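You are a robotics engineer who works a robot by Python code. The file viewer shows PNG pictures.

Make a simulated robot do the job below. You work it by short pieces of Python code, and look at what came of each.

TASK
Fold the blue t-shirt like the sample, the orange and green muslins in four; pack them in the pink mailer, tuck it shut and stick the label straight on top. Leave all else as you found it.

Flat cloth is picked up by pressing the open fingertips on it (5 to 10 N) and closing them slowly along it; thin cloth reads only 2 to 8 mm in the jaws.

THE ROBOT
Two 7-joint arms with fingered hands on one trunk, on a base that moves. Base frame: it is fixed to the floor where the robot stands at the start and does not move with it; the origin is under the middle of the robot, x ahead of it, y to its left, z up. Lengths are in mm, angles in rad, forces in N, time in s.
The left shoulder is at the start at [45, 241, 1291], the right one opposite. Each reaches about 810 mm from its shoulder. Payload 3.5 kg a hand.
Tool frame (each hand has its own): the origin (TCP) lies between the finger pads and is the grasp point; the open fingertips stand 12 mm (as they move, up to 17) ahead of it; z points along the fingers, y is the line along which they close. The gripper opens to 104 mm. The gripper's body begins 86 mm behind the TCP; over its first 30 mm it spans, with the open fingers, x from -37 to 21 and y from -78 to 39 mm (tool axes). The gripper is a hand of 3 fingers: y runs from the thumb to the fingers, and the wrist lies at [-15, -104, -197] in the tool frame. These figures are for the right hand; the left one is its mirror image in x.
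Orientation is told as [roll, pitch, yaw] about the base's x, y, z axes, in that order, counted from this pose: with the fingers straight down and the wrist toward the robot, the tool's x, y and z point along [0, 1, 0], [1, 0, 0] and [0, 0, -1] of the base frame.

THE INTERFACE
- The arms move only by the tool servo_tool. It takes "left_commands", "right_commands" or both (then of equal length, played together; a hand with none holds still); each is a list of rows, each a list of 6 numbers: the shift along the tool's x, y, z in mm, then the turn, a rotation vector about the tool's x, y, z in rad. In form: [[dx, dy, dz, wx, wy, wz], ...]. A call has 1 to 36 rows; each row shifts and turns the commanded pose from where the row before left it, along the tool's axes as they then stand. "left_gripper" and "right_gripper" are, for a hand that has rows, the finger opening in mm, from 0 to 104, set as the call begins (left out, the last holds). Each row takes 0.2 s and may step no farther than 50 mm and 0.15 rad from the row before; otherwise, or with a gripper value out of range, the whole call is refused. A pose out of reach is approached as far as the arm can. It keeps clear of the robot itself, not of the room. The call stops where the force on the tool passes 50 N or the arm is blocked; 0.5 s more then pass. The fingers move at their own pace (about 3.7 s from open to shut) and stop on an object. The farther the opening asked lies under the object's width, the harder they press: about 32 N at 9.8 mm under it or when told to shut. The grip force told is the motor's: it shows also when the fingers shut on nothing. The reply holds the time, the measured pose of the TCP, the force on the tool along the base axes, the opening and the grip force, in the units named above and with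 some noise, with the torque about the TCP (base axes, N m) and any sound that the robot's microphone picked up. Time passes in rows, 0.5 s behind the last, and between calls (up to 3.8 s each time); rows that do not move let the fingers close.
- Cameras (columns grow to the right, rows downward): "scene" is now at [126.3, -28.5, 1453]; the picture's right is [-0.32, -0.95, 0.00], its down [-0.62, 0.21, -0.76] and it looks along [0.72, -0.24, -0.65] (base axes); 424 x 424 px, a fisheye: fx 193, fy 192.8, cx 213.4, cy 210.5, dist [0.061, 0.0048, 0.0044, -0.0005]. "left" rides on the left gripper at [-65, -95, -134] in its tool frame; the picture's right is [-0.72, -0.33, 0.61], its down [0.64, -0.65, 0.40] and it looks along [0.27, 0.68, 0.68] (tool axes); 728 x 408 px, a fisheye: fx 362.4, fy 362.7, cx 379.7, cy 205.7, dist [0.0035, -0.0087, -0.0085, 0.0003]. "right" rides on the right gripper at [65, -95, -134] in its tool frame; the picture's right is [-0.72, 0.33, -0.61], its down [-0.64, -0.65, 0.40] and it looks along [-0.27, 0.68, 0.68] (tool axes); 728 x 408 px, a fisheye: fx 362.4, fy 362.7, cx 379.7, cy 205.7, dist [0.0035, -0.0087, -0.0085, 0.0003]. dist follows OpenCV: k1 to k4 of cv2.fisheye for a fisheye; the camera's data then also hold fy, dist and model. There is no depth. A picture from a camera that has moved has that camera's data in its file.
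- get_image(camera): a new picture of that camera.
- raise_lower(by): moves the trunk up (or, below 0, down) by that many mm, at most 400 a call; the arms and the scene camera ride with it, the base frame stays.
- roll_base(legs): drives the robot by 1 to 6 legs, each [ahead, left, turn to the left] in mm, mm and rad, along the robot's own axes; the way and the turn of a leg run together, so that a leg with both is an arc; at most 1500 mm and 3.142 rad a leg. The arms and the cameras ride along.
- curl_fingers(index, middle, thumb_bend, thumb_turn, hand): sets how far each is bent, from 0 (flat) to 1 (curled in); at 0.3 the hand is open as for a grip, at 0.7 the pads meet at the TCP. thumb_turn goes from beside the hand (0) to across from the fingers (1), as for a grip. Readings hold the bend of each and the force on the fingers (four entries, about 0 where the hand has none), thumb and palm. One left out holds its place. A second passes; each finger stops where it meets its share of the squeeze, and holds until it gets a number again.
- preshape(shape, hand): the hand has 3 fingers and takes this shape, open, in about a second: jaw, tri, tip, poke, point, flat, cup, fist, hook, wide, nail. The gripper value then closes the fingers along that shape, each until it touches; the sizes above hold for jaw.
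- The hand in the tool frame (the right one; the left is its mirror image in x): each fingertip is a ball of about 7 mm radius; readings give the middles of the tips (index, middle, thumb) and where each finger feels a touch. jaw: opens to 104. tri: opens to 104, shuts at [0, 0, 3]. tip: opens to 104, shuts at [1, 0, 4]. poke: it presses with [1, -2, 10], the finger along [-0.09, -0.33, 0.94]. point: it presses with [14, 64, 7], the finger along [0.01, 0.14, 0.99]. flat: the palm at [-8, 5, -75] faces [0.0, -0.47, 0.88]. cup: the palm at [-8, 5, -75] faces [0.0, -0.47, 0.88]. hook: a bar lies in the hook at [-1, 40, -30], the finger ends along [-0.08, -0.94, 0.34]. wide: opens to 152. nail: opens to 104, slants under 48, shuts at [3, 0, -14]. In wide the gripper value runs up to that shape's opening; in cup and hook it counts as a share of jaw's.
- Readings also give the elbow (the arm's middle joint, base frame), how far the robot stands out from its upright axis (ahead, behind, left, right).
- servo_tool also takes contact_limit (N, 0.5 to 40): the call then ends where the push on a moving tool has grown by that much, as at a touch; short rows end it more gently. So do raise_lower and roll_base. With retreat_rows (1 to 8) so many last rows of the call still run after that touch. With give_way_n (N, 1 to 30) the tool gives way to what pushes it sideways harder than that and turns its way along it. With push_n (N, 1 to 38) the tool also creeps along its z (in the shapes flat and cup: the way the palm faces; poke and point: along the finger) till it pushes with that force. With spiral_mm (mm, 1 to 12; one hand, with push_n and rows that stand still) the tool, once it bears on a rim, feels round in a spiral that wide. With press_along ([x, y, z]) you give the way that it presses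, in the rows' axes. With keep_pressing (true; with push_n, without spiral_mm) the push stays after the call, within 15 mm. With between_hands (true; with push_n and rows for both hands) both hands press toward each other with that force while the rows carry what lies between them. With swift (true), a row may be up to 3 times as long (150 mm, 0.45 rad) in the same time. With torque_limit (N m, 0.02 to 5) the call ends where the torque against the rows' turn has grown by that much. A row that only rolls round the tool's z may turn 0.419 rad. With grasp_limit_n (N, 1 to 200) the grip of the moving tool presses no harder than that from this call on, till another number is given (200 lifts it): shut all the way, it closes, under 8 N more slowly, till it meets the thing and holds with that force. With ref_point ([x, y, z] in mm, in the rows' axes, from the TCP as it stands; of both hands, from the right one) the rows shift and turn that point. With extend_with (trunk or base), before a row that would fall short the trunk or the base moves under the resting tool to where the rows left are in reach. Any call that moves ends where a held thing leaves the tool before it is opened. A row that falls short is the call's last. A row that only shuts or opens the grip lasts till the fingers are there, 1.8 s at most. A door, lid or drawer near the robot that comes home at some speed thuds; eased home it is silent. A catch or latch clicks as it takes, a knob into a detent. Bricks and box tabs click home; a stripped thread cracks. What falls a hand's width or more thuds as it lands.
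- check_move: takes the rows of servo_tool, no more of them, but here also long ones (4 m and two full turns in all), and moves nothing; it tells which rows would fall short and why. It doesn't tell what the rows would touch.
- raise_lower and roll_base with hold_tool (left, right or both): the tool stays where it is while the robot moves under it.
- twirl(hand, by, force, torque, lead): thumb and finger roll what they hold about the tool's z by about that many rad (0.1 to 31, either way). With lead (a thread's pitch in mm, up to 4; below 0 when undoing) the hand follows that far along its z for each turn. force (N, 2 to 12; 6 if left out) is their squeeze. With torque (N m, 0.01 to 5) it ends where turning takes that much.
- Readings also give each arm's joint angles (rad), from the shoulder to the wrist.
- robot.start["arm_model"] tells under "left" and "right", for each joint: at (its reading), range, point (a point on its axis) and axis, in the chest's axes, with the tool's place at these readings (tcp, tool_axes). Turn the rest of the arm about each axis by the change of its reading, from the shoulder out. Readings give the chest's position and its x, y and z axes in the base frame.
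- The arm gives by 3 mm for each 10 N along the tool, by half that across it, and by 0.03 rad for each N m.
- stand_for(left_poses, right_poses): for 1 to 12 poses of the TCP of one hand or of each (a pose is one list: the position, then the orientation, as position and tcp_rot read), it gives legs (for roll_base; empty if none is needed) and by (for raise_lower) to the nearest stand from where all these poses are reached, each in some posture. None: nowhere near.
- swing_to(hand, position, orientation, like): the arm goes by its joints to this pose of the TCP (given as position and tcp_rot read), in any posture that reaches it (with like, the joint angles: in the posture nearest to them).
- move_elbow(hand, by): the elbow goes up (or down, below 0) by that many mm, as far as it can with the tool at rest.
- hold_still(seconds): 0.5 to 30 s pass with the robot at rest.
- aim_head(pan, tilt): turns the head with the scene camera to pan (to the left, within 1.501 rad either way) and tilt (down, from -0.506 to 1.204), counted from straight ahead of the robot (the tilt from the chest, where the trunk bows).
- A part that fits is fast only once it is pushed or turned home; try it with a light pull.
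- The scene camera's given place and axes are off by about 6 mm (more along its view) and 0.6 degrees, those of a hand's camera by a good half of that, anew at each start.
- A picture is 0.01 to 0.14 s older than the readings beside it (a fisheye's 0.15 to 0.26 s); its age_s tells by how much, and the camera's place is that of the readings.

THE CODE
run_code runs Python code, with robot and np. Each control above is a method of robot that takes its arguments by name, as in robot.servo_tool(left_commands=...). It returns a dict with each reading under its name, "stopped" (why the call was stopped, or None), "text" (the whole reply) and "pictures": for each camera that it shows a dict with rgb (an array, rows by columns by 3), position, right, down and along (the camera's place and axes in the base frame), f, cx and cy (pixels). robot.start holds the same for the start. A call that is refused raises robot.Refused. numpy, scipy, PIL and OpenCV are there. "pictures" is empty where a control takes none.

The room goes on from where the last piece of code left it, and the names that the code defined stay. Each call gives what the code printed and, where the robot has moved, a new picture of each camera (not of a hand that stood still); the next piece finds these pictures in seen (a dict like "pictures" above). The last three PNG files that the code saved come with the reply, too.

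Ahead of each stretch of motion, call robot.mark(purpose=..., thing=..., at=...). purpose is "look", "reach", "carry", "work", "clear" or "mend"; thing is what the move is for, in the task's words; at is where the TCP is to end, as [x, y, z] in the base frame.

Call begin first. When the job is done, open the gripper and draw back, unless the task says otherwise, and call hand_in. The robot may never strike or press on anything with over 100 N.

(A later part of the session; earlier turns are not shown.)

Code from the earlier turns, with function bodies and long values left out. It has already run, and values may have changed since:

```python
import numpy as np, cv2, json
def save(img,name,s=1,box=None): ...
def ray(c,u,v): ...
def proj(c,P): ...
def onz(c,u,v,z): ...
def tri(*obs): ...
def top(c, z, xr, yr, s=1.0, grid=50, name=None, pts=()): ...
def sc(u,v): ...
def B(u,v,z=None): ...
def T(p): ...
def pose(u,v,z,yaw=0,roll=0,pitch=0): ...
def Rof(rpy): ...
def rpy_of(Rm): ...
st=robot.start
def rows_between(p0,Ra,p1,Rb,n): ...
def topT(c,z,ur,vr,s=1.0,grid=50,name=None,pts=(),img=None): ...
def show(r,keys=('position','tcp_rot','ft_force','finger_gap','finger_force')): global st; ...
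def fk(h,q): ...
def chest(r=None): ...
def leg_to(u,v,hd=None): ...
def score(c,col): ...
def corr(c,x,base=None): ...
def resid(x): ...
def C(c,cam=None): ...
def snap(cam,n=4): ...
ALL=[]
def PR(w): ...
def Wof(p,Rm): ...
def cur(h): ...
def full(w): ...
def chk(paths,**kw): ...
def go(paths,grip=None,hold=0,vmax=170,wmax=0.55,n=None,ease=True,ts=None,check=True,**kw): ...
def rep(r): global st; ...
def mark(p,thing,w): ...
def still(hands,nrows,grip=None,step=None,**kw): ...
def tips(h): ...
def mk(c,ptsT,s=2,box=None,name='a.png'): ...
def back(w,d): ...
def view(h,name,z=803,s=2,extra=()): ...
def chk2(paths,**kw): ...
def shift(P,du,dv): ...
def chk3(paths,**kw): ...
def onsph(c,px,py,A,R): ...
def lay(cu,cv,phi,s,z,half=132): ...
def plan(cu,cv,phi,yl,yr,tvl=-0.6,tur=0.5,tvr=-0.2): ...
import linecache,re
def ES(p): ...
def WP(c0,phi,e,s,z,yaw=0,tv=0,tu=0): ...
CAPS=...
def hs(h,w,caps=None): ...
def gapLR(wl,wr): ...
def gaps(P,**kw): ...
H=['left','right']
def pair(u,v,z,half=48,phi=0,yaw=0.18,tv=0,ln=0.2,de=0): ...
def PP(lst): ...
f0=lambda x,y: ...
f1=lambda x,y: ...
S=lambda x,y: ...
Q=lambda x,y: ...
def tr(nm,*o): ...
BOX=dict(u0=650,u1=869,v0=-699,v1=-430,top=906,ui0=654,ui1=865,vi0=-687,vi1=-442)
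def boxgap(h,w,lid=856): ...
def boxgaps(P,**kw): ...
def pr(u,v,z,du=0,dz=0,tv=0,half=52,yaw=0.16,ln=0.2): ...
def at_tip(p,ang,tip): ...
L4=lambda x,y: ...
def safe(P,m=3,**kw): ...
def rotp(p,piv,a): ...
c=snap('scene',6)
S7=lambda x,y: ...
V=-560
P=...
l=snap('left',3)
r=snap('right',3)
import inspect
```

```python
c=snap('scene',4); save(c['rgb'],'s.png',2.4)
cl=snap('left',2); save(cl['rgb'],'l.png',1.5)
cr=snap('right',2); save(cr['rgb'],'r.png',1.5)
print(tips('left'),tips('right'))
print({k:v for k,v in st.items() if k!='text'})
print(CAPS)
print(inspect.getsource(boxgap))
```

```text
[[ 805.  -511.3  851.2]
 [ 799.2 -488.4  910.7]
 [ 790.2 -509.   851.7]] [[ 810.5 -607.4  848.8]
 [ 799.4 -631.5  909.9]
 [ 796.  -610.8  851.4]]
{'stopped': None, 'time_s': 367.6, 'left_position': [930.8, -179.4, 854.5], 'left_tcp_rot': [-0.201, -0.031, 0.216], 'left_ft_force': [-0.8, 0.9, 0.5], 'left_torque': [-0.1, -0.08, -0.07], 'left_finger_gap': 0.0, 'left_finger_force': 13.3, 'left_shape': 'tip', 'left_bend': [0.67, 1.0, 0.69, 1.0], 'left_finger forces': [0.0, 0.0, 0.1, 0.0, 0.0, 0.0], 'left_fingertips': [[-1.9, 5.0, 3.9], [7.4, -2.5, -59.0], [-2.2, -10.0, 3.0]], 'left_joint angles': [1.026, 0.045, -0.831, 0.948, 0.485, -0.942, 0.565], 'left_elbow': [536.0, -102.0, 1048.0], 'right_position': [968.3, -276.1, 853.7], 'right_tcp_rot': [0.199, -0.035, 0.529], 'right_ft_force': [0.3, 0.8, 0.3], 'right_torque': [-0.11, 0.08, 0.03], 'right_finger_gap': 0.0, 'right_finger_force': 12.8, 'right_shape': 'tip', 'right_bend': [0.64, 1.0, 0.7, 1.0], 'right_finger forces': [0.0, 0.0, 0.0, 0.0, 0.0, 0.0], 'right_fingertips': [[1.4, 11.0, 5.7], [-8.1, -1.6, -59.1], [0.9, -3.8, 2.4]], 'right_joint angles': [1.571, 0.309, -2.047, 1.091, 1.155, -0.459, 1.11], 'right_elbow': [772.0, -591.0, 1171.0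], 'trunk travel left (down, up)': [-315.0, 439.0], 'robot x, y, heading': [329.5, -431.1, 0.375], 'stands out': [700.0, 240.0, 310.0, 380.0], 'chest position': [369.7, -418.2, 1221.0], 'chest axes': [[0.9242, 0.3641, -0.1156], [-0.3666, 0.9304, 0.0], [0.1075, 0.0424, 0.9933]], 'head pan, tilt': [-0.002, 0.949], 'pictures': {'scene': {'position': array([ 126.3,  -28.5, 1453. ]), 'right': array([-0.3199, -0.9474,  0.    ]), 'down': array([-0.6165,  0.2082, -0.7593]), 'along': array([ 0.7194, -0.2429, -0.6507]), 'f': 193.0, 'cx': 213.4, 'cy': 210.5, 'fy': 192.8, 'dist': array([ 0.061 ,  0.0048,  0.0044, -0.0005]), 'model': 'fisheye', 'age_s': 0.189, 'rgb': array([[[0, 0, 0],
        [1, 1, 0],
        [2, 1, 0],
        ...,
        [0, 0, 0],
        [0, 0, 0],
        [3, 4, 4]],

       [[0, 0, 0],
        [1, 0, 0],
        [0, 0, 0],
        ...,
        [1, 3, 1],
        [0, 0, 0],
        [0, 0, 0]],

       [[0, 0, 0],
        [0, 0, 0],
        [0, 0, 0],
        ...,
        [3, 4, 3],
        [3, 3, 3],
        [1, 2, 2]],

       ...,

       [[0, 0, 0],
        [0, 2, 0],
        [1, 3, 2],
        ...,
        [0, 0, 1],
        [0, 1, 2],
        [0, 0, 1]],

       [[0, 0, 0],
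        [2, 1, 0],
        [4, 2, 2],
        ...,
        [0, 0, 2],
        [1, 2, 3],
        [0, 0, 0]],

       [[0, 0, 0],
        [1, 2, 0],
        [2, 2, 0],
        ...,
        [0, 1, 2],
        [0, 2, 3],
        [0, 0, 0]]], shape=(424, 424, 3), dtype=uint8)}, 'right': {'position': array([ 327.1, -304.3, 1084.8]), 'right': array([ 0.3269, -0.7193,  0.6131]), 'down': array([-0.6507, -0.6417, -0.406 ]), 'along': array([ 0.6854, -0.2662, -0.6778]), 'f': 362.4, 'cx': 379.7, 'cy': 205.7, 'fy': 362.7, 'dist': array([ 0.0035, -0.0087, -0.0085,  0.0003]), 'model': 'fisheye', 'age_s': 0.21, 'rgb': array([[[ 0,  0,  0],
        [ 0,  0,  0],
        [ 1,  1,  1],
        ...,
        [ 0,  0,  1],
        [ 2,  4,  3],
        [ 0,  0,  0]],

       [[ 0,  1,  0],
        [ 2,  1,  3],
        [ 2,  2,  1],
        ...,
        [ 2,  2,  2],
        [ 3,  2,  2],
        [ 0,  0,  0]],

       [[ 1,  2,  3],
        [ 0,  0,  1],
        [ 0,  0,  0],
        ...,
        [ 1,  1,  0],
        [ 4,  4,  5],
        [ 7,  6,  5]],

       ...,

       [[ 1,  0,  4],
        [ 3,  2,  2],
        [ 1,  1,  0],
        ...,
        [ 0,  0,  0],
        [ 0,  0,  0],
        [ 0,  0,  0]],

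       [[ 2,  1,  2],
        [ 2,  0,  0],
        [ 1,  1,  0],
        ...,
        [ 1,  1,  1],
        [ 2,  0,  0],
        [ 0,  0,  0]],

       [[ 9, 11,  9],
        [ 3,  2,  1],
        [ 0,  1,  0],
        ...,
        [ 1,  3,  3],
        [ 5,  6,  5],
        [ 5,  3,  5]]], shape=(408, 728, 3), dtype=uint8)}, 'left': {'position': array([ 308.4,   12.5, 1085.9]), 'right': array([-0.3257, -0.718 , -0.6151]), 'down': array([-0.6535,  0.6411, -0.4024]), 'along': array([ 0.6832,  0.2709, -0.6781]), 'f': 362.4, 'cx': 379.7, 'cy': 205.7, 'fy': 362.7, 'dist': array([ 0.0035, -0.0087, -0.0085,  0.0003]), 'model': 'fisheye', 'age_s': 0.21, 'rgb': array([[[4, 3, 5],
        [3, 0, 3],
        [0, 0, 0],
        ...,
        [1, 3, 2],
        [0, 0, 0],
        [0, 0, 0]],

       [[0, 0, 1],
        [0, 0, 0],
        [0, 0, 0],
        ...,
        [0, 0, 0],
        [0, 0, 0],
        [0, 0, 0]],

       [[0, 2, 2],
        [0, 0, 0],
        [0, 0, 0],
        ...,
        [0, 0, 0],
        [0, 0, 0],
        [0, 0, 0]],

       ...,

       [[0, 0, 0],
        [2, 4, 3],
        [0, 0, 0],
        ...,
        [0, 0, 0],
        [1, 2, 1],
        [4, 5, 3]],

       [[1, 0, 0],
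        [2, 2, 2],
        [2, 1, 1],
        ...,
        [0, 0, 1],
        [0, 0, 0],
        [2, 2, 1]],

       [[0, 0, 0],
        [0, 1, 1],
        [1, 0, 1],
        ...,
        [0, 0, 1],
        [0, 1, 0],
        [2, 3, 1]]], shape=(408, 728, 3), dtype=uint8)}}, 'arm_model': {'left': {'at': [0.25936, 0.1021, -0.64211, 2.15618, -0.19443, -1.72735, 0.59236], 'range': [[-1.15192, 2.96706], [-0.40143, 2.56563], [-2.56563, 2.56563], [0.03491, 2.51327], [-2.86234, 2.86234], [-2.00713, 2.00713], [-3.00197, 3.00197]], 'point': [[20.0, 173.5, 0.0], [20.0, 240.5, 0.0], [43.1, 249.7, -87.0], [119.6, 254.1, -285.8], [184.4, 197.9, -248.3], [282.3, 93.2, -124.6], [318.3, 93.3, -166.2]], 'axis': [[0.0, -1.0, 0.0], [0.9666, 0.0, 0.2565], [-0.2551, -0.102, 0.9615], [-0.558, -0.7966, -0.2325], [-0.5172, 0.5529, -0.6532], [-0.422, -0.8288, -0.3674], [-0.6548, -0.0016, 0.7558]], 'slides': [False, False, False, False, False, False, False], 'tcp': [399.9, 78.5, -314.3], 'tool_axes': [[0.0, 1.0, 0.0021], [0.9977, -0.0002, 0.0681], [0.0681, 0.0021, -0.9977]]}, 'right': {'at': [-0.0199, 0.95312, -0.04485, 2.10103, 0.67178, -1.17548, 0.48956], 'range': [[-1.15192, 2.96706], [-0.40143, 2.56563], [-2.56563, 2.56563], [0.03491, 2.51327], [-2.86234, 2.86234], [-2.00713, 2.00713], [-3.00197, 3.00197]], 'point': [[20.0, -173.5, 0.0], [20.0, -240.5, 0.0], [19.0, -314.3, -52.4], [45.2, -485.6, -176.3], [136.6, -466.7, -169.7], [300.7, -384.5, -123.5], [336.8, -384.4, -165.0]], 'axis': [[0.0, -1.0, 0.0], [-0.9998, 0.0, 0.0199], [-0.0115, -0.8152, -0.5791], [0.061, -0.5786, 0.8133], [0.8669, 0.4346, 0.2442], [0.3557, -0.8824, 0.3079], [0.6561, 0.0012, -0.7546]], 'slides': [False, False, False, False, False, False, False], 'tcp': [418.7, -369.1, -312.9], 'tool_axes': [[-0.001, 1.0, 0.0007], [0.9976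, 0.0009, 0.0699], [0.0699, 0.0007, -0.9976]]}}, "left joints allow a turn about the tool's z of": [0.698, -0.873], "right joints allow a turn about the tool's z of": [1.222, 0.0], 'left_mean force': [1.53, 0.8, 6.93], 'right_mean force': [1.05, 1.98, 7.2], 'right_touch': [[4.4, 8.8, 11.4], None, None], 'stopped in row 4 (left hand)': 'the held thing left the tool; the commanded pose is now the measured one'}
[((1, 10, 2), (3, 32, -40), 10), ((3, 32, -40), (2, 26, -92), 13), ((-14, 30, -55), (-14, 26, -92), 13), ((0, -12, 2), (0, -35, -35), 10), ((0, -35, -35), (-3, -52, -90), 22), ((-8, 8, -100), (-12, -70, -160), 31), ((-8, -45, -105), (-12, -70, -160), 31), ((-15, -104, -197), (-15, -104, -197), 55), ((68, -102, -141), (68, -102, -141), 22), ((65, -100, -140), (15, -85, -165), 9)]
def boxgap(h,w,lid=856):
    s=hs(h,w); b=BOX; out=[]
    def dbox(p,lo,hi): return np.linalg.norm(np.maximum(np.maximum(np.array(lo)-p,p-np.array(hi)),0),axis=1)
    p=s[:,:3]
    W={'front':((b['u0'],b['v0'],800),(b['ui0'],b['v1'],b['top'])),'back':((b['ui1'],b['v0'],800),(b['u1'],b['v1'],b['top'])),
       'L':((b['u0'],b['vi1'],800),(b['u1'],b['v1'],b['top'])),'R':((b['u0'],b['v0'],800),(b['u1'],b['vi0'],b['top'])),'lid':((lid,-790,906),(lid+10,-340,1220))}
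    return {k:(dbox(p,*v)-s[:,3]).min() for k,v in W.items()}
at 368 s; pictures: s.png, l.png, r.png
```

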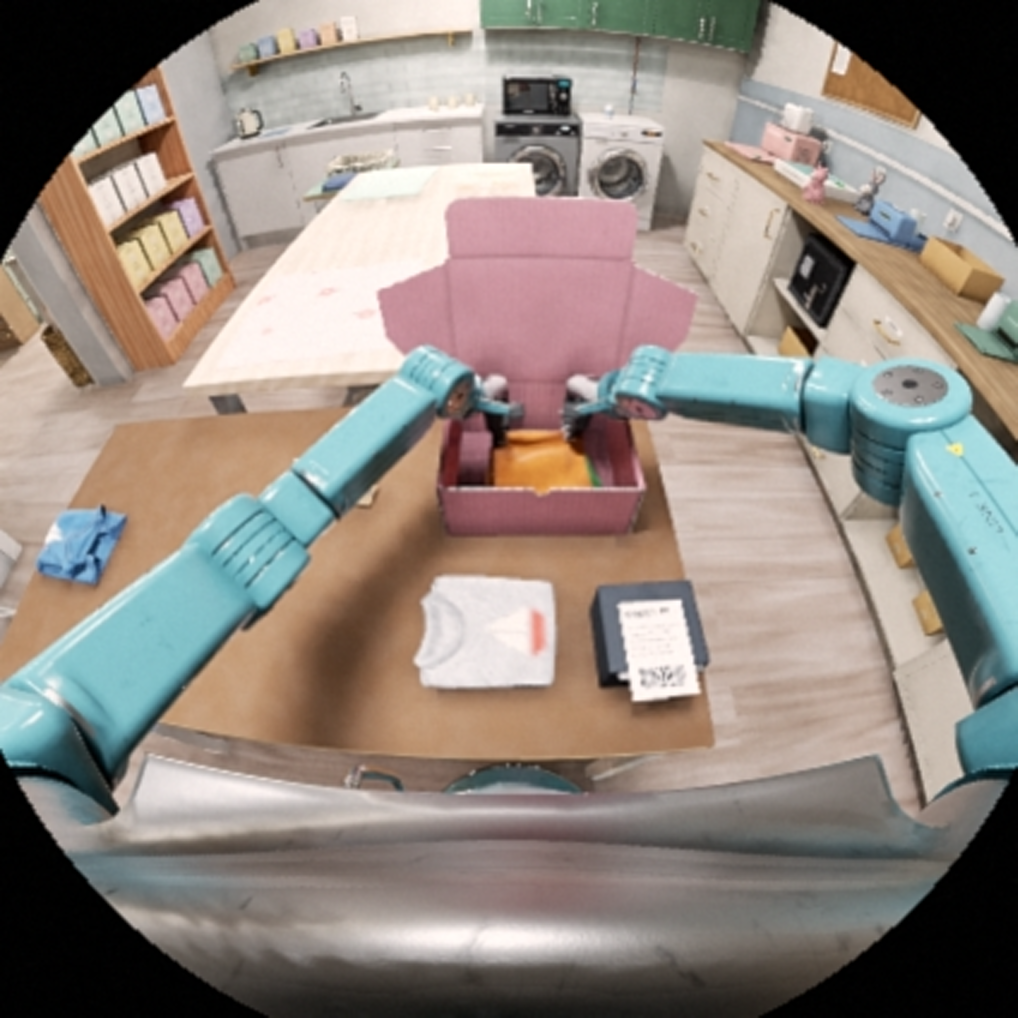

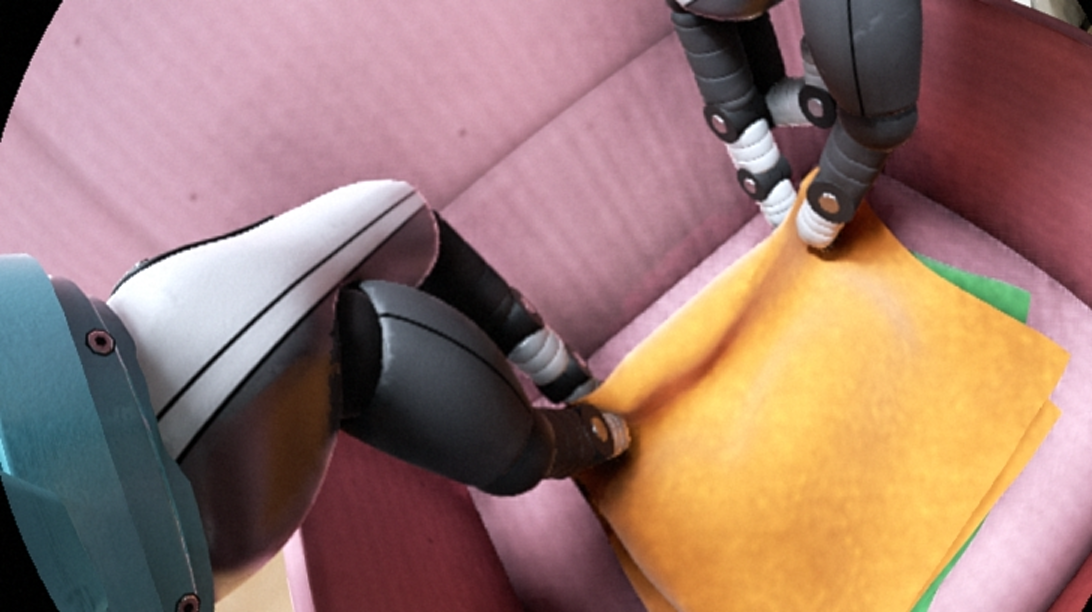

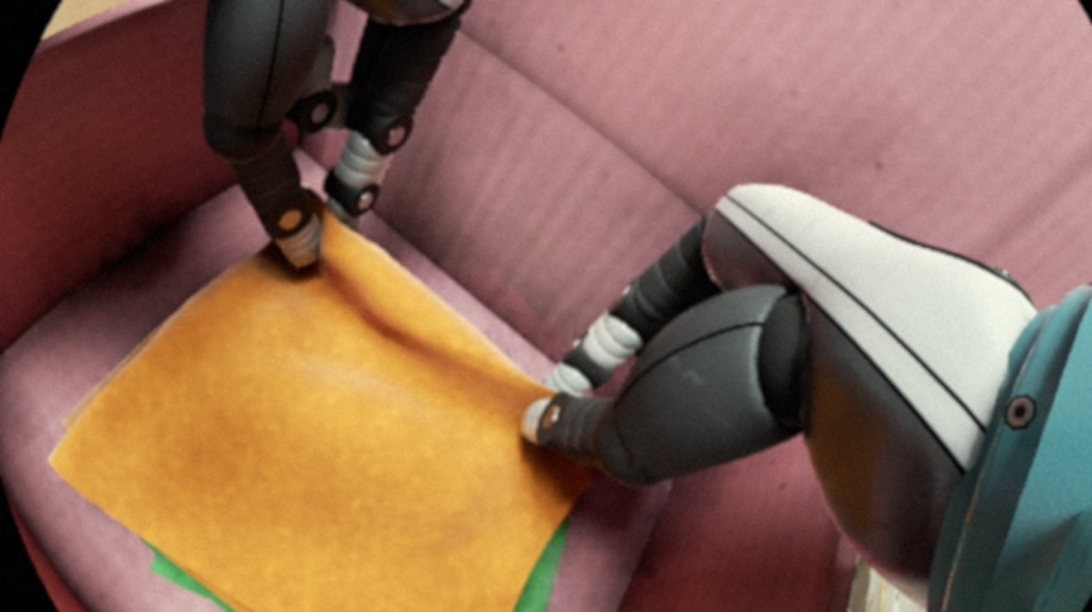

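```python
P=PP([pr(806,-560,846,tv=-0.14)])
safe(P,3); print(gaps(P))
mark('carry','orange muslin',(806,-560,846))
go(P,n=3)
P=PP([pr(812,-560,848,tv=-0.2,half=53),pr(814,-560,875,tv=-0.22,half=54),pr(800,-560,940,tv=-0.25,half=58)])
safe(P,8); print(gaps(P)); print(chk3(P))
mark('clear','orange muslin',(800,-560,940))
still(H,3,grip={'left':26,'right':26})
go(P,vmax=110)
```

```text
{'left': {'front': 52, 'back': 15, 'L': 16, 'R': 148, 'lid': 10}, 'right': {'front': 52, 'back': 16, 'L': 146, 'R': 18, 'lid': 11}}
[17, 17, 17, 16, 16]
  l [ 805.5 -507.6  846. ] ang[-0.16 -0.14 -0.2 ] F[-0.3  1.4  0.7] gap 0.0 gf 13.4 ff [0.1, 0.0, 0.0]
  r [ 805.8 -611.6  846.2] ang[ 0.16 -0.13  0.2 ] F[0.5 0.4 0.5] gap 0.0 gf 13.0 ff [0.0, 0.1, 0.0]
{'left': {'front': 48, 'back': 12, 'L': 15, 'R': 147, 'lid': 8}, 'right': {'front': 48, 'back': 12, 'L': 144, 'R': 17, 'lid': 8}}
[16, 17, 19, 21, 24, 27, 28]
ok
  l [ 805.5 -507.9  846.2] ang[-0.16 -0.14 -0.2 ] F[-0.2  1.6  0.8] gap 26.6 gf 0.0 ff [0.0, 0.1, 0.1]
  r [ 805.9 -611.8  846.2] ang[ 0.16 -0.13  0.2 ] F[ 0.4 -0.3  0.4] gap 24.3 gf 0.0 ff [0.1, 0.1, 0.0]
  l [ 799.3 -502.2  940. ] ang[-0.16 -0.25 -0.2 ] F[-0.1  1.3 -0.1] gap 26.6 gf 0.1 ff [0.0, 0.0, 0.0]
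  r [ 799.5 -617.9  940.7] ang[ 0.16 -0.25  0.2 ] F[ 1.1 -0.3 -0.1] gap 27.4 gf 0.0 ff [0.0, 0.1, 0.0]
at 372 s; pictures: scene, right, left
```

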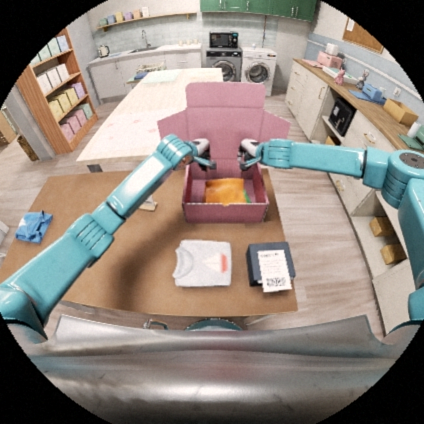

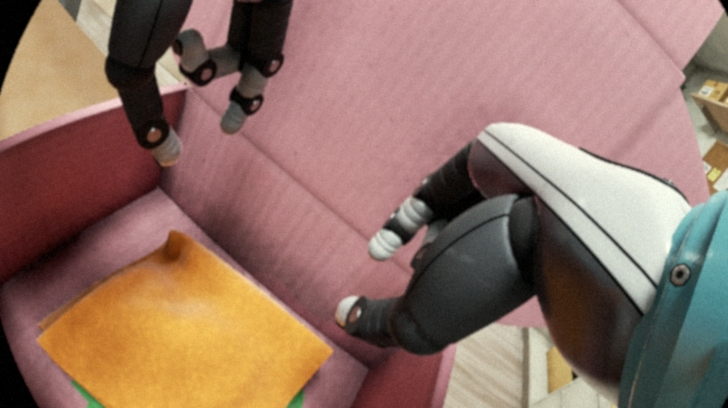

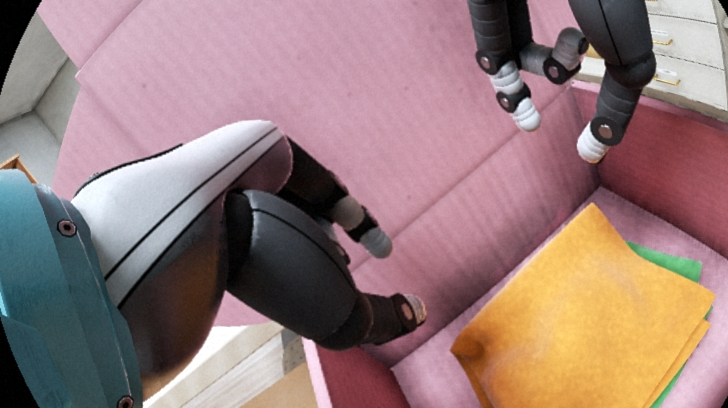

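```python
cl=snap('left',3); save(cl['rgb'],'l.png',1.8)
cr=snap('right',3); save(cr['rgb'],'r.png',1.8)
c=snap('scene',4); save(c['rgb'],'s.png',6,(160,130,300,240))
```

```text
at 372 s; pictures: l.png, r.png, s.png
```

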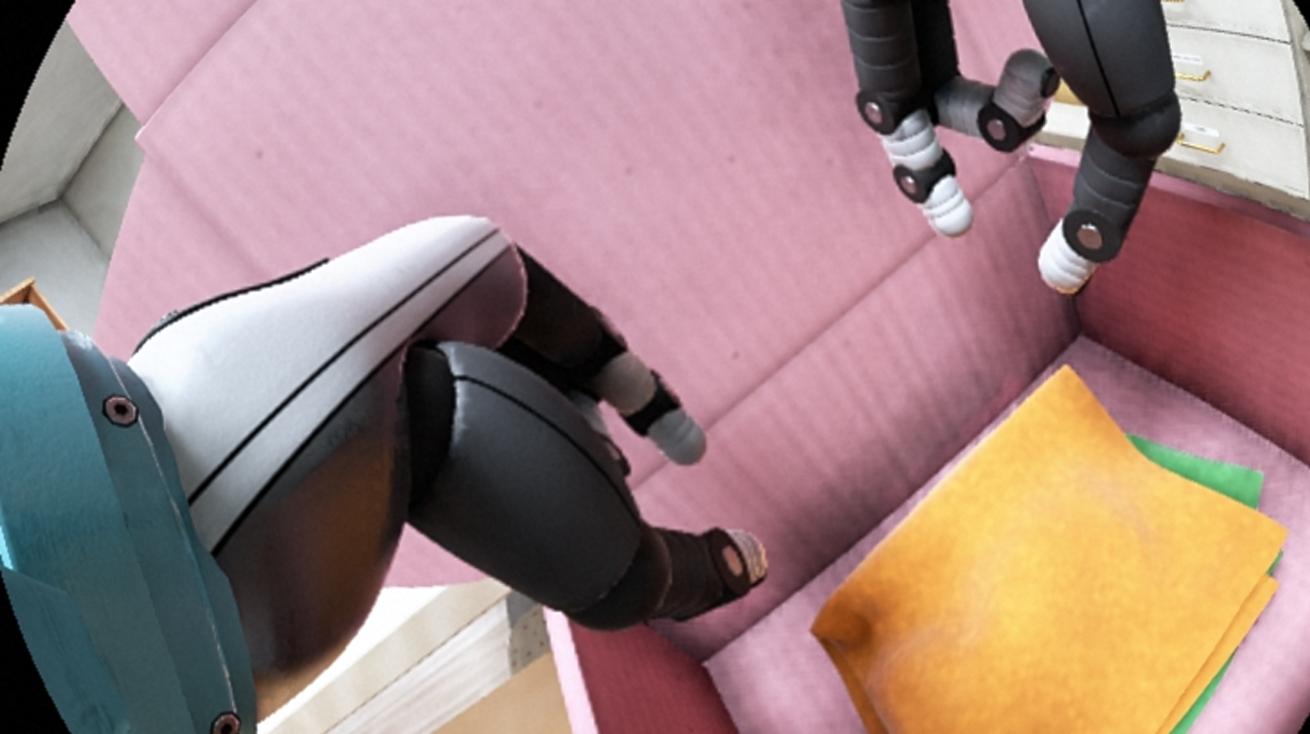

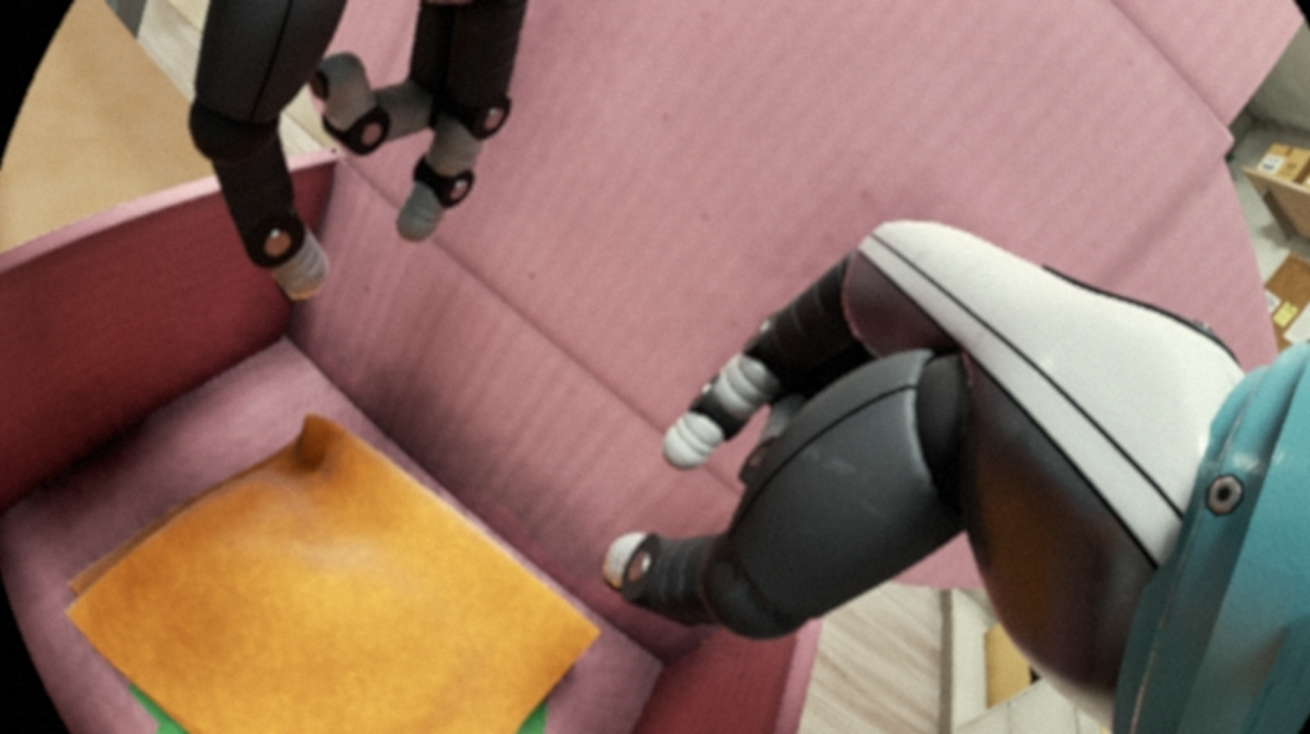

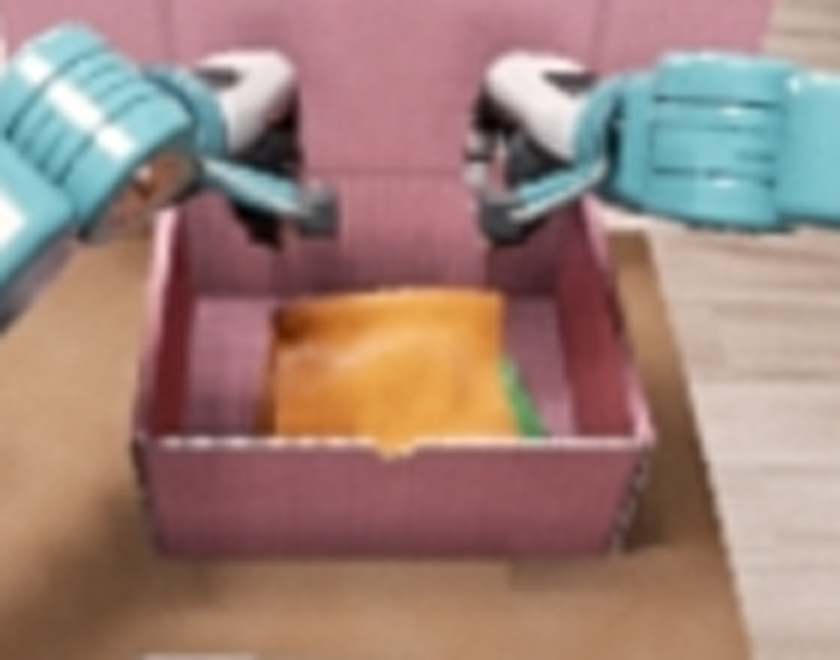

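```python
tr('far right',(cl,*Q(1067,366)),(cr,*Q(598,632)))
tr('far left',(cl,*Q(812,630)),(cr,*Q(308,416)))
tr('floor far R',(cl,*Q(1081,335)),(cr,*Q(662,660)))
tr('floor far L',(cl,*Q(704,663)),(cr,*Q(286,336)))
for nm,cc,p in [('nearR',cl,(1287,532)),('nearR2',cl,(1278,582)),('nearL',cr,(68,611)),('nearL2',cr,(69,583))]:
    print(nm,[T(onz(cc,*Q(*p),z)).round(0).tolist() for z in (815,825)])
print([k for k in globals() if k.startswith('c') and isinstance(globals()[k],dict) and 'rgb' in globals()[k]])
print(len(ALL)); 
for i,a in enumerate(ALL):
    print(i,a['cam'],T(a['position']).round(0).tolist(),end='; ')
```

```text
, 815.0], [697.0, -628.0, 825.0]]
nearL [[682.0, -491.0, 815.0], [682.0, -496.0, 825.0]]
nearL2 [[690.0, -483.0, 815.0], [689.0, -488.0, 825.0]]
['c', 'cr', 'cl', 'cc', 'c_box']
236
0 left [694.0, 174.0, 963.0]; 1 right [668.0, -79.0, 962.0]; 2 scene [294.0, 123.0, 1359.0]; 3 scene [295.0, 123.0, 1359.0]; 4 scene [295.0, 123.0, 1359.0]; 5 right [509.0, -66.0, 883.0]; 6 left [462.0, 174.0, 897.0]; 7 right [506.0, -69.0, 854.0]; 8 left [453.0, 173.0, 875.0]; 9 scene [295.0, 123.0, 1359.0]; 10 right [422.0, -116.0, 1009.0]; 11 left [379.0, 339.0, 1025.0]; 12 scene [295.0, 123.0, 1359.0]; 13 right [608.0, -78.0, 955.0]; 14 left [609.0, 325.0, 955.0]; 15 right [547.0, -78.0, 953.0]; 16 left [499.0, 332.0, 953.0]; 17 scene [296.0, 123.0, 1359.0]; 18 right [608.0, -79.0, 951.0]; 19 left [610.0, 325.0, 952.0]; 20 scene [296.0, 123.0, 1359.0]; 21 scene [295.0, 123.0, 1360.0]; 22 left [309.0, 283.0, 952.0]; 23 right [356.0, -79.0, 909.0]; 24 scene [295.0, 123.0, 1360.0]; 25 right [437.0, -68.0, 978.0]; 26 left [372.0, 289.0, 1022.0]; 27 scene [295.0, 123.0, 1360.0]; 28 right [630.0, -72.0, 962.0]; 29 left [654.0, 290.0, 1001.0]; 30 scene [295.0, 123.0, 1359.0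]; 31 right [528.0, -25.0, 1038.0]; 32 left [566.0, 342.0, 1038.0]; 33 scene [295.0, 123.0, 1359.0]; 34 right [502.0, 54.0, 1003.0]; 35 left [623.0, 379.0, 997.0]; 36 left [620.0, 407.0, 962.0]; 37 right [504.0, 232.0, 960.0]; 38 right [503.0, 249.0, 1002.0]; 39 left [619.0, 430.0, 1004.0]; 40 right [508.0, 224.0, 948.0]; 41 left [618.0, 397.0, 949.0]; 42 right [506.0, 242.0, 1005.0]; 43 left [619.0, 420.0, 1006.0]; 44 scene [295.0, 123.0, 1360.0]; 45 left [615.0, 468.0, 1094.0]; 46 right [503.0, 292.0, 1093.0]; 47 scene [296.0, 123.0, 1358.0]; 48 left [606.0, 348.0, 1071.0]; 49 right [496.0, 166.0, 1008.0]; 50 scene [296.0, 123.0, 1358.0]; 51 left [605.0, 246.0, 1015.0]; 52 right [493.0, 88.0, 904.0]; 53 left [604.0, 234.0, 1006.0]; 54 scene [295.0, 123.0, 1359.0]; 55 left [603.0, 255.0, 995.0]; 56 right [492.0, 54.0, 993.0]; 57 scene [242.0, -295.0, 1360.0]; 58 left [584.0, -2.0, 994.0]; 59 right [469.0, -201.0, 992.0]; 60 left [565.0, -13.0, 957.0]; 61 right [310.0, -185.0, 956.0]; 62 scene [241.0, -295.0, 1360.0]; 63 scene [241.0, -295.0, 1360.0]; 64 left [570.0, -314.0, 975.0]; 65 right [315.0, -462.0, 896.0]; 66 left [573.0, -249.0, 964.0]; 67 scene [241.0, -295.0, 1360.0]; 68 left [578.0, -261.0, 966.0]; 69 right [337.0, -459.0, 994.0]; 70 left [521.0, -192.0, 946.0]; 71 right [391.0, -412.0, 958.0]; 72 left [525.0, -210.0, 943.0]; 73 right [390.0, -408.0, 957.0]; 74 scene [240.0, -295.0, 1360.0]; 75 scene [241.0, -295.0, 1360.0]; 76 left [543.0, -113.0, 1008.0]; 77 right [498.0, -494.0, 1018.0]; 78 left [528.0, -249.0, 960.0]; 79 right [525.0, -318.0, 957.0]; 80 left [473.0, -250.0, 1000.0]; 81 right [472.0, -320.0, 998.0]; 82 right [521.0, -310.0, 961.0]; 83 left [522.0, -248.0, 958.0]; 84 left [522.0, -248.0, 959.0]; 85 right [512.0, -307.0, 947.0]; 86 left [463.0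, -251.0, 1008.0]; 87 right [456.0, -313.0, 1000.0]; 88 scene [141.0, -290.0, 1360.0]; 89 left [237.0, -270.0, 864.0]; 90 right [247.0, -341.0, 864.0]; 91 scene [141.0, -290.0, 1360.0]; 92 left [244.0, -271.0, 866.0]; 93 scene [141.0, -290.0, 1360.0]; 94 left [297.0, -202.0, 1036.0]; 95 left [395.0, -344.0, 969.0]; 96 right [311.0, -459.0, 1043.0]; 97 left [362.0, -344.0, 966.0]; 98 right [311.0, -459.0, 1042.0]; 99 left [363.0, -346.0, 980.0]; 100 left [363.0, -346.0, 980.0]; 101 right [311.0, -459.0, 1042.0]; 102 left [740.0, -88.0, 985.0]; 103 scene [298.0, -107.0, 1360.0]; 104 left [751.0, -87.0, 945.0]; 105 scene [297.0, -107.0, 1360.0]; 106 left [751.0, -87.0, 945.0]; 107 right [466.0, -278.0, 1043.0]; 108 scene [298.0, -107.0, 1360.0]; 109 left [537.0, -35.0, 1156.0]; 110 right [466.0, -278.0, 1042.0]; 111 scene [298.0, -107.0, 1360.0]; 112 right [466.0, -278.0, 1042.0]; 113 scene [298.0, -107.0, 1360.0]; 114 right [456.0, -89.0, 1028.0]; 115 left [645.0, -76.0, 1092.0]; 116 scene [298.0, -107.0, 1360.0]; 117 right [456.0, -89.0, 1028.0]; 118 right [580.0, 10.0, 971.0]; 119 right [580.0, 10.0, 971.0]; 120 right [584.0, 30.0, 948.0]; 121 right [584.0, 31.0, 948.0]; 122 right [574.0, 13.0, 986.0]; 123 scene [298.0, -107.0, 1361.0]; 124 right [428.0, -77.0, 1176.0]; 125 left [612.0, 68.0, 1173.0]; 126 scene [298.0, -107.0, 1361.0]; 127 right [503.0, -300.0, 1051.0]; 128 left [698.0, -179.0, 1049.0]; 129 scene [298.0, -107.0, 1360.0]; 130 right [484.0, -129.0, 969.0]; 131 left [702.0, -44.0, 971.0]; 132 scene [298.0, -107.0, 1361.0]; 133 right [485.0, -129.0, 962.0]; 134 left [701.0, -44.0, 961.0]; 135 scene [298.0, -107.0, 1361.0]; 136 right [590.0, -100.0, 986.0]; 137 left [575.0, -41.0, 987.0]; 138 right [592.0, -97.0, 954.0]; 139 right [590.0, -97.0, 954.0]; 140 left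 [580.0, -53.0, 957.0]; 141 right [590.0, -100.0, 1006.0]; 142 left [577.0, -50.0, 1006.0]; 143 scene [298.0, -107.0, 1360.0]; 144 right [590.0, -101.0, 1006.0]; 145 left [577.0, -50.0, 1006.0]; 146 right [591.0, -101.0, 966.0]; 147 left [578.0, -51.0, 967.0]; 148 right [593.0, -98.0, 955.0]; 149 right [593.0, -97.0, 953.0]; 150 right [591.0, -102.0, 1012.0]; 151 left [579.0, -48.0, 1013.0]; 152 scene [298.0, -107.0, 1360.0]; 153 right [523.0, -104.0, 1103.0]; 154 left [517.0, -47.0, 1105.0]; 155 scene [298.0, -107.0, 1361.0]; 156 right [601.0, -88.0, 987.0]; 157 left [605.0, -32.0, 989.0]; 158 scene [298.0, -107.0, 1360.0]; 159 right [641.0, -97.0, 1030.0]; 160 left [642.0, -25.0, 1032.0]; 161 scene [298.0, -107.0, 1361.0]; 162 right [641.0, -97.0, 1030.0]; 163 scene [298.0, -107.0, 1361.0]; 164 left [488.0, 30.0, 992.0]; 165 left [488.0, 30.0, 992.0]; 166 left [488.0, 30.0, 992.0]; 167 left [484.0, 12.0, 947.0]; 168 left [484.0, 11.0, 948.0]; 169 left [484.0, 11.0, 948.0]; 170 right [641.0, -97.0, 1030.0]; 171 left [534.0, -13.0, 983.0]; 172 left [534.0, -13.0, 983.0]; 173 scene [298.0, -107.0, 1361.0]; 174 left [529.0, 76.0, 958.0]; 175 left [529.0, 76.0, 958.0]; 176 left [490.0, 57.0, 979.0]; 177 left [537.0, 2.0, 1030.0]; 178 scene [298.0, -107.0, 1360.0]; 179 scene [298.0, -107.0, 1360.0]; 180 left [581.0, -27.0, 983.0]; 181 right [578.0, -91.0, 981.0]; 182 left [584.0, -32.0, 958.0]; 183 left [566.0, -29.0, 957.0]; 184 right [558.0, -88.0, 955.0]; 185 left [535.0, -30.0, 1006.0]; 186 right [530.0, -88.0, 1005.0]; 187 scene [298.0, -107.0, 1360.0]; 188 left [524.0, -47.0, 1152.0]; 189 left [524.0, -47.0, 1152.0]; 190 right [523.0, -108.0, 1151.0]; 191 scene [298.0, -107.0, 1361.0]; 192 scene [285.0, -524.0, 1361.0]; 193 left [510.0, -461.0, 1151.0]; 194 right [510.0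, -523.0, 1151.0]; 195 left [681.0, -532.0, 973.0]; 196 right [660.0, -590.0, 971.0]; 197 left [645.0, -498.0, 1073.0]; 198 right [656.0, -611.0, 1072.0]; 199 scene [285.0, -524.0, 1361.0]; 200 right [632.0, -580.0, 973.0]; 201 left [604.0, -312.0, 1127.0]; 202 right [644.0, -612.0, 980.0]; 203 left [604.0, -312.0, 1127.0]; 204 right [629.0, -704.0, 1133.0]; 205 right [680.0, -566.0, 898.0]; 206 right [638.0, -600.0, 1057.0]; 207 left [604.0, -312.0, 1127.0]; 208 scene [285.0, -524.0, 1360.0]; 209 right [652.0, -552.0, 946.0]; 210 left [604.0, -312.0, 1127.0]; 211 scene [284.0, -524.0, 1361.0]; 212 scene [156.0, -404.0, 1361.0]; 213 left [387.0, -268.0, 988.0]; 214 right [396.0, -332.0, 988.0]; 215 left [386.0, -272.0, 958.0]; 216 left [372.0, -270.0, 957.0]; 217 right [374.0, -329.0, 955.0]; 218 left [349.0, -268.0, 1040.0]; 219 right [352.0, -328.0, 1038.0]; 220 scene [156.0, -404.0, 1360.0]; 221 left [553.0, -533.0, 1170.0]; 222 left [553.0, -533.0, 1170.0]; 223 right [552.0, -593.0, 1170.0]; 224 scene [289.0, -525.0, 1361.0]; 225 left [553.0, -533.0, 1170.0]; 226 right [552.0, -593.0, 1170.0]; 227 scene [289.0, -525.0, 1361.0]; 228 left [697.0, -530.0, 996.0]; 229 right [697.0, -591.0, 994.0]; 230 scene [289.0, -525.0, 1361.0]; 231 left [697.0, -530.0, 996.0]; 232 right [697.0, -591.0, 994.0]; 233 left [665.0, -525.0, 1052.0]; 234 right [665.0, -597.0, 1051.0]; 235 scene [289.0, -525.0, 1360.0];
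at 372 s; pictures: none, as the robot has not moved
```

```python
tr('far right',(cl,*Q(1067,366)),(cr,*Q(598,632)))
tr('far left',(cl,*Q(812,630)),(cr,*Q(308,416)))
tr('floor far R',(cl,*Q(1081,335)),(cr,*Q(662,660)))
tr('floor far L',(cl,*Q(704,663)),(cr,*Q(286,336)))
save(ALL[55]['rgb'],'a.png',1.6); save(ALL[56]['rgb'],'b.png',1.6)
topT(C(ALL[54]),815,(450,780),(100,420),3,name='c.png');
```

```text
far right [ 819.3 -640.9  846.8] [0.5 0.5]
far left [ 816.7 -492.4  831.1] [0.9 0.9]
floor far R [ 856.2 -682.6  809.5] [0.2 0.2]
floor far L [ 855.7 -436.9  808.8] [0.1 0.1]
at 372 s; pictures: a.png, b.png, c.png
```

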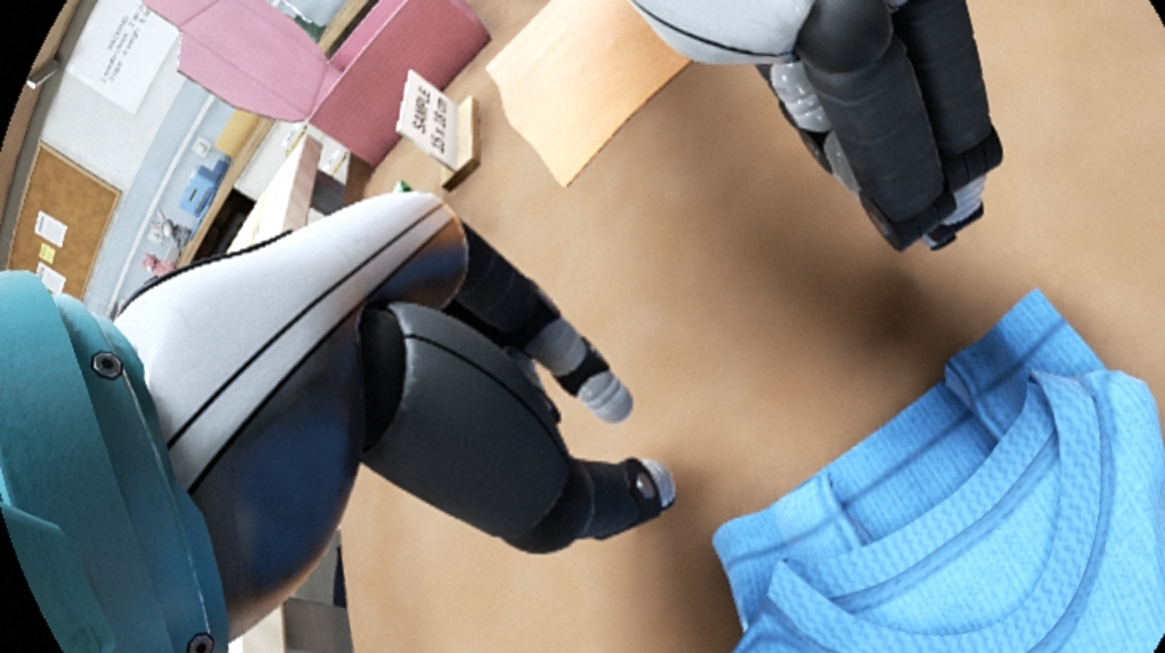

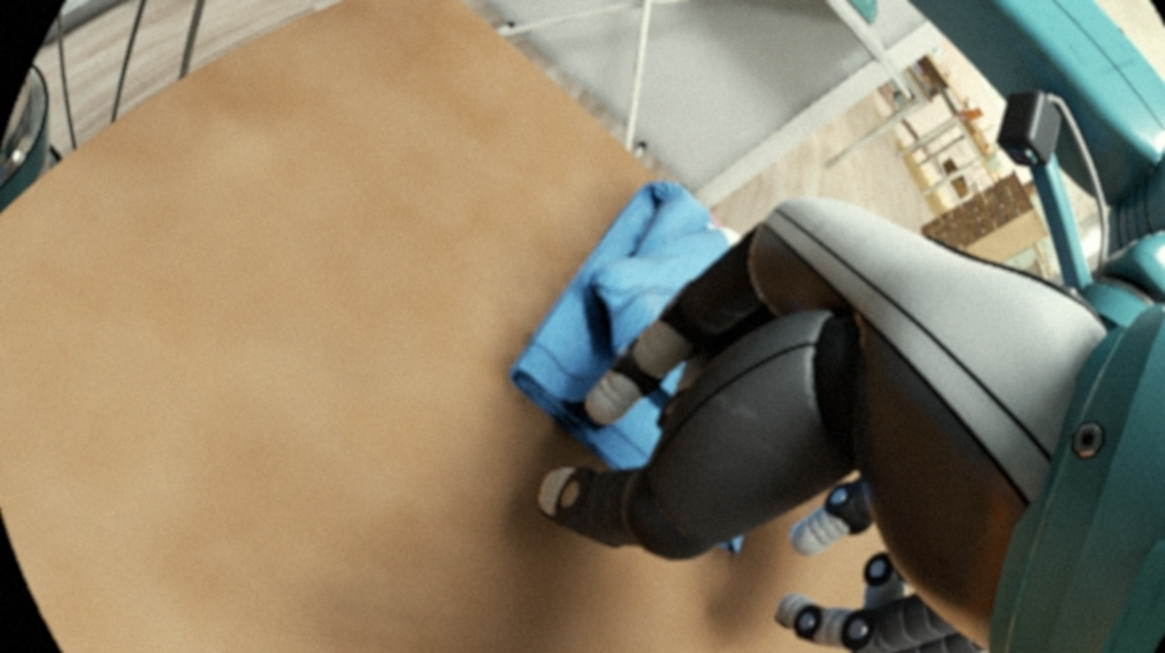

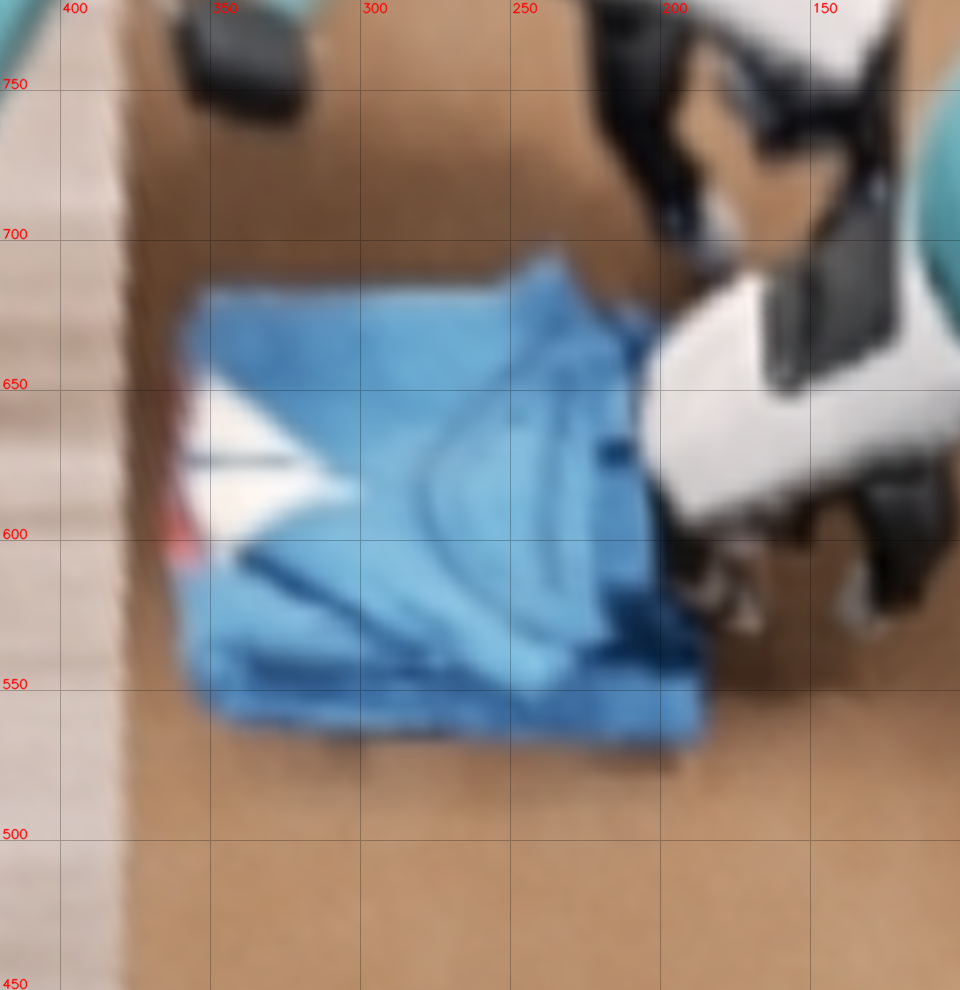

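```python
BOX['ui1']=857
def bg(h,w): return {k:int(v) for k,v in boxgap(h,full(w),lid=853).items()}
for nm,(l,r) in {'Lfar':((803,-497,862,-1.35,-0.22,0.2),(697,-497,855,1.57,-0.03,0.1)),
                 'Rfar':((697,-497,855,-1.57,-0.03,0.2),(803,-497,862,1.35,-0.22,0.1))}.items():
    print(nm,bg('left',l),bg('right',r),gapLR(full(l),full(r)))
    print(chk3({'left':[l],'right':[r]}))
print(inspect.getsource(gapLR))
print(st['left_joint angles'],st['right_joint angles'])
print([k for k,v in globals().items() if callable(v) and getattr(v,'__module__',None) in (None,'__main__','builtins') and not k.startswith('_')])
```

```text
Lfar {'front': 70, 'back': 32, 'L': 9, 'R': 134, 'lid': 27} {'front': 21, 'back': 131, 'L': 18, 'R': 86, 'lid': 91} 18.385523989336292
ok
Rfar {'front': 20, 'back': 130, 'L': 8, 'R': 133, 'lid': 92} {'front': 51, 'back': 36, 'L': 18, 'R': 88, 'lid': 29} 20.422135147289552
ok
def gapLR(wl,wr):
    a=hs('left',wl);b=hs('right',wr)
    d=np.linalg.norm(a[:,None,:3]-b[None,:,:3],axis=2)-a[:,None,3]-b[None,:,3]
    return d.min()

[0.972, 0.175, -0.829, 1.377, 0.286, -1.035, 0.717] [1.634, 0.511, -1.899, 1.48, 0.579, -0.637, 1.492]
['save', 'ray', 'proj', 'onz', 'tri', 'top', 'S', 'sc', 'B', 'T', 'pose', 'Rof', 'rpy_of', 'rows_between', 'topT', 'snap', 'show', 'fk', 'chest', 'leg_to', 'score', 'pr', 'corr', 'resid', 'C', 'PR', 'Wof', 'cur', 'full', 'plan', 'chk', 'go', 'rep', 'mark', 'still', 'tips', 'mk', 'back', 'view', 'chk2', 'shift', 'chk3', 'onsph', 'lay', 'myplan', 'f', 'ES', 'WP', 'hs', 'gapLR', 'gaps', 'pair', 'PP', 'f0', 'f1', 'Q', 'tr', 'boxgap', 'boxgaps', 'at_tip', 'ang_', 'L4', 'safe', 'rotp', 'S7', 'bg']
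at 372 s; pictures: scene
```

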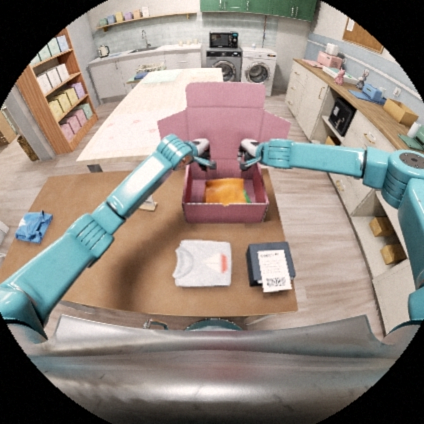

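```python
def mp(uc,v,z,tul,tur,var='Lfar',half=54,tvf=-0.1,tvn=0.0,yf=1.4,yn=1.52,dz=0,dv=0):
    if var=='Lfar': return (uc+half,v+dv/2,z+dz/2,-yf,tvf,tul),(uc-half,v-dv/2,z-dz/2,yn,tvn,tur)
    return (uc-half,v-dv/2,z-dz/2,-yn,tvn,tul),(uc+half,v+dv/2,z+dz/2,yf,tvf,tur)
def sh2(P,du,dv): return {h:shift(P[h],du,dv) for h in P}
for var in('Lfar','Rfar'):
  for uA,vA in((150,123),(105,200),(100,280)):
    pick=PP([mp(611,352,960,-.2,-.2,var),mp(611,352,814,-.25,-.25,var),mp(611,330,885,-.15,-.15,var),mp(615,270,985,0,0,var),mp(uA+510,vA+20,1090,0,0,var)])
    pick=sh2(pick,150-uA,-524-vA)
    layp=PP([mp(749,-655,1080,0,0,var,tvf=-.22),mp(749,-655,1010,0,0,var,tvf=-.22),mp(749,-600,950,.1,0,var,tvf=-.22),mp(749,-540,895,.15,.05,var,tvf=-.22),mp(749,-497,860,.2,.1,var,tvf=-.22)])
    P={h:pick[h]+layp[h] for h in H}
    print(var,uA,vA,chk3(P,n=36))
```

```text
Traceback (most recent call last):
  File "code147", line 11, in <module>
    print(var,uA,vA,chk3(P,n=36))
                    ~~~~^^^^^^^^
  File "code43", line 6, in chk3
    t=robot.check_move(**{h+'_commands':rows[h] for h in rows})['text']
      ~~~~~~~~~~~~~~~~^^^^^^^^^^^^^^^^^^^^^^^^^^^^^^^^^^^^^^^^^
Refused: the rows must be a list of 1 to 36 entries
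at 372 s; pictures: none, as the robot has not moved
```

```python
from scipy.spatial.transform import Rotation as Rot
def chkL(P,k=2,verbose=False):
    a={};pts={}
    for h in P:
        ws=[cur(h)]+[full(w) for w in P[h]]; L=[ws[0]]
        for w0,w1 in zip(ws,ws[1:]): L+=[w0+(w1-w0)*t for t in np.linspace(0,1,k+1)[1:]]
        rows=[]
        for w0,w1 in zip(L,L[1:]):
            p0,R0=PR(w0);p1,R1=PR(w1)
            rows.append([float(x) for x in np.r_[R0.T@(p1-p0),Rot.from_matrix(R0.T@R1).as_rotvec()]])
        a[h+'_commands']=rows; pts[h]=L
    t=robot.check_move(**a)['text']
    if verbose: print(t)
    out=[]
    for l in t.split('\n'):
        m=re.match(r'(\w+) hand would fall short: row ([\d, ]+) \(row (\d+): (.*?); short by (.*?);',l)
        if m: h=m[1]; out.append(f"{h} rows {m[2]} at {pts[h][int(m[3])].round(1).tolist()} {m[4][:40]} {m[5]}")
        elif 'fall short' in l: out.append(l[:200])
    return out or 'ok'
for var in('Lfar','Rfar'):
  for uA,vA in((150,123),(105,200),(100,280)):
    pick=PP([mp(611,352,960,-.2,-.2,var),mp(611,352,814,-.25,-.25,var),mp(611,330,885,-.15,-.15,var),mp(615,270,985,0,0,var),mp(uA+510,vA+20,1090,0,0,var)])
    pick=sh2(pick,150-uA,-524-vA)
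    layp=PP([mp(749,-655,1080,0,0,var,tvf=-.22),mp(749,-655,1010,0,0,var,tvf=-.22),mp(749,-600,950,.1,0,var,tvf=-.22),mp(749,-540,895,.15,.05,var,tvf=-.22),mp(749,-497,860,.2,.1,var,tvf=-.22)])
    P={h:pick[h]+layp[h] for h in H}
    print(var,uA,vA,chkL(P))
```

```text
Lfar 150 123 ['left rows 12, 13, 14, 15, 16, 17, 18 at [803.0, -655.0, 1080.0, -1.4, -0.2, 0.0] the arm is stretched 38.0 mm and 0.017 rad', 'right rows 3, 4 at [557.0, -295.0, 887.0, 1.5, 0.0, -0.2] joint 2 at its end (1 is at the shoulder 44.0 mm and 0.017 rad']
Lfar 105 200 ['left rows 12, 13, 14, 15, 16, 17, 18 at [803.0, -655.0, 1080.0, -1.4, -0.2, 0.0] the arm is stretched 38.0 mm and 0.017 rad']
Lfar 100 280 ['left rows 12, 13, 14, 15, 16, 17, 18 at [803.0, -655.0, 1080.0, -1.4, -0.2, 0.0] the arm is stretched 38.0 mm and 0.017 rad']
Rfar 150 123 ['right rows 2, 3, 4, 5, 6, 20 at [665.0, -295.0, 960.0, 1.4, -0.1, -0.2] joint 2 at its end (1 is at the shoulder 31.0 mm and 0.122 rad']
Rfar 105 200 ['right rows 3, 4, 5, 19, 20 at [710.0, -372.0, 887.0, 1.4, -0.1, -0.2] joint 2 at its end (1 is at the shoulder 61.0 mm and 0.035 rad']
Rfar 100 280 ['right rows 20 at [803.0, -497.0, 860.0, 1.4, -0.2, 0.1] the arm is stretched 28.0 mm and 0.017 rad']
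at 372 s; pictures: scene
```

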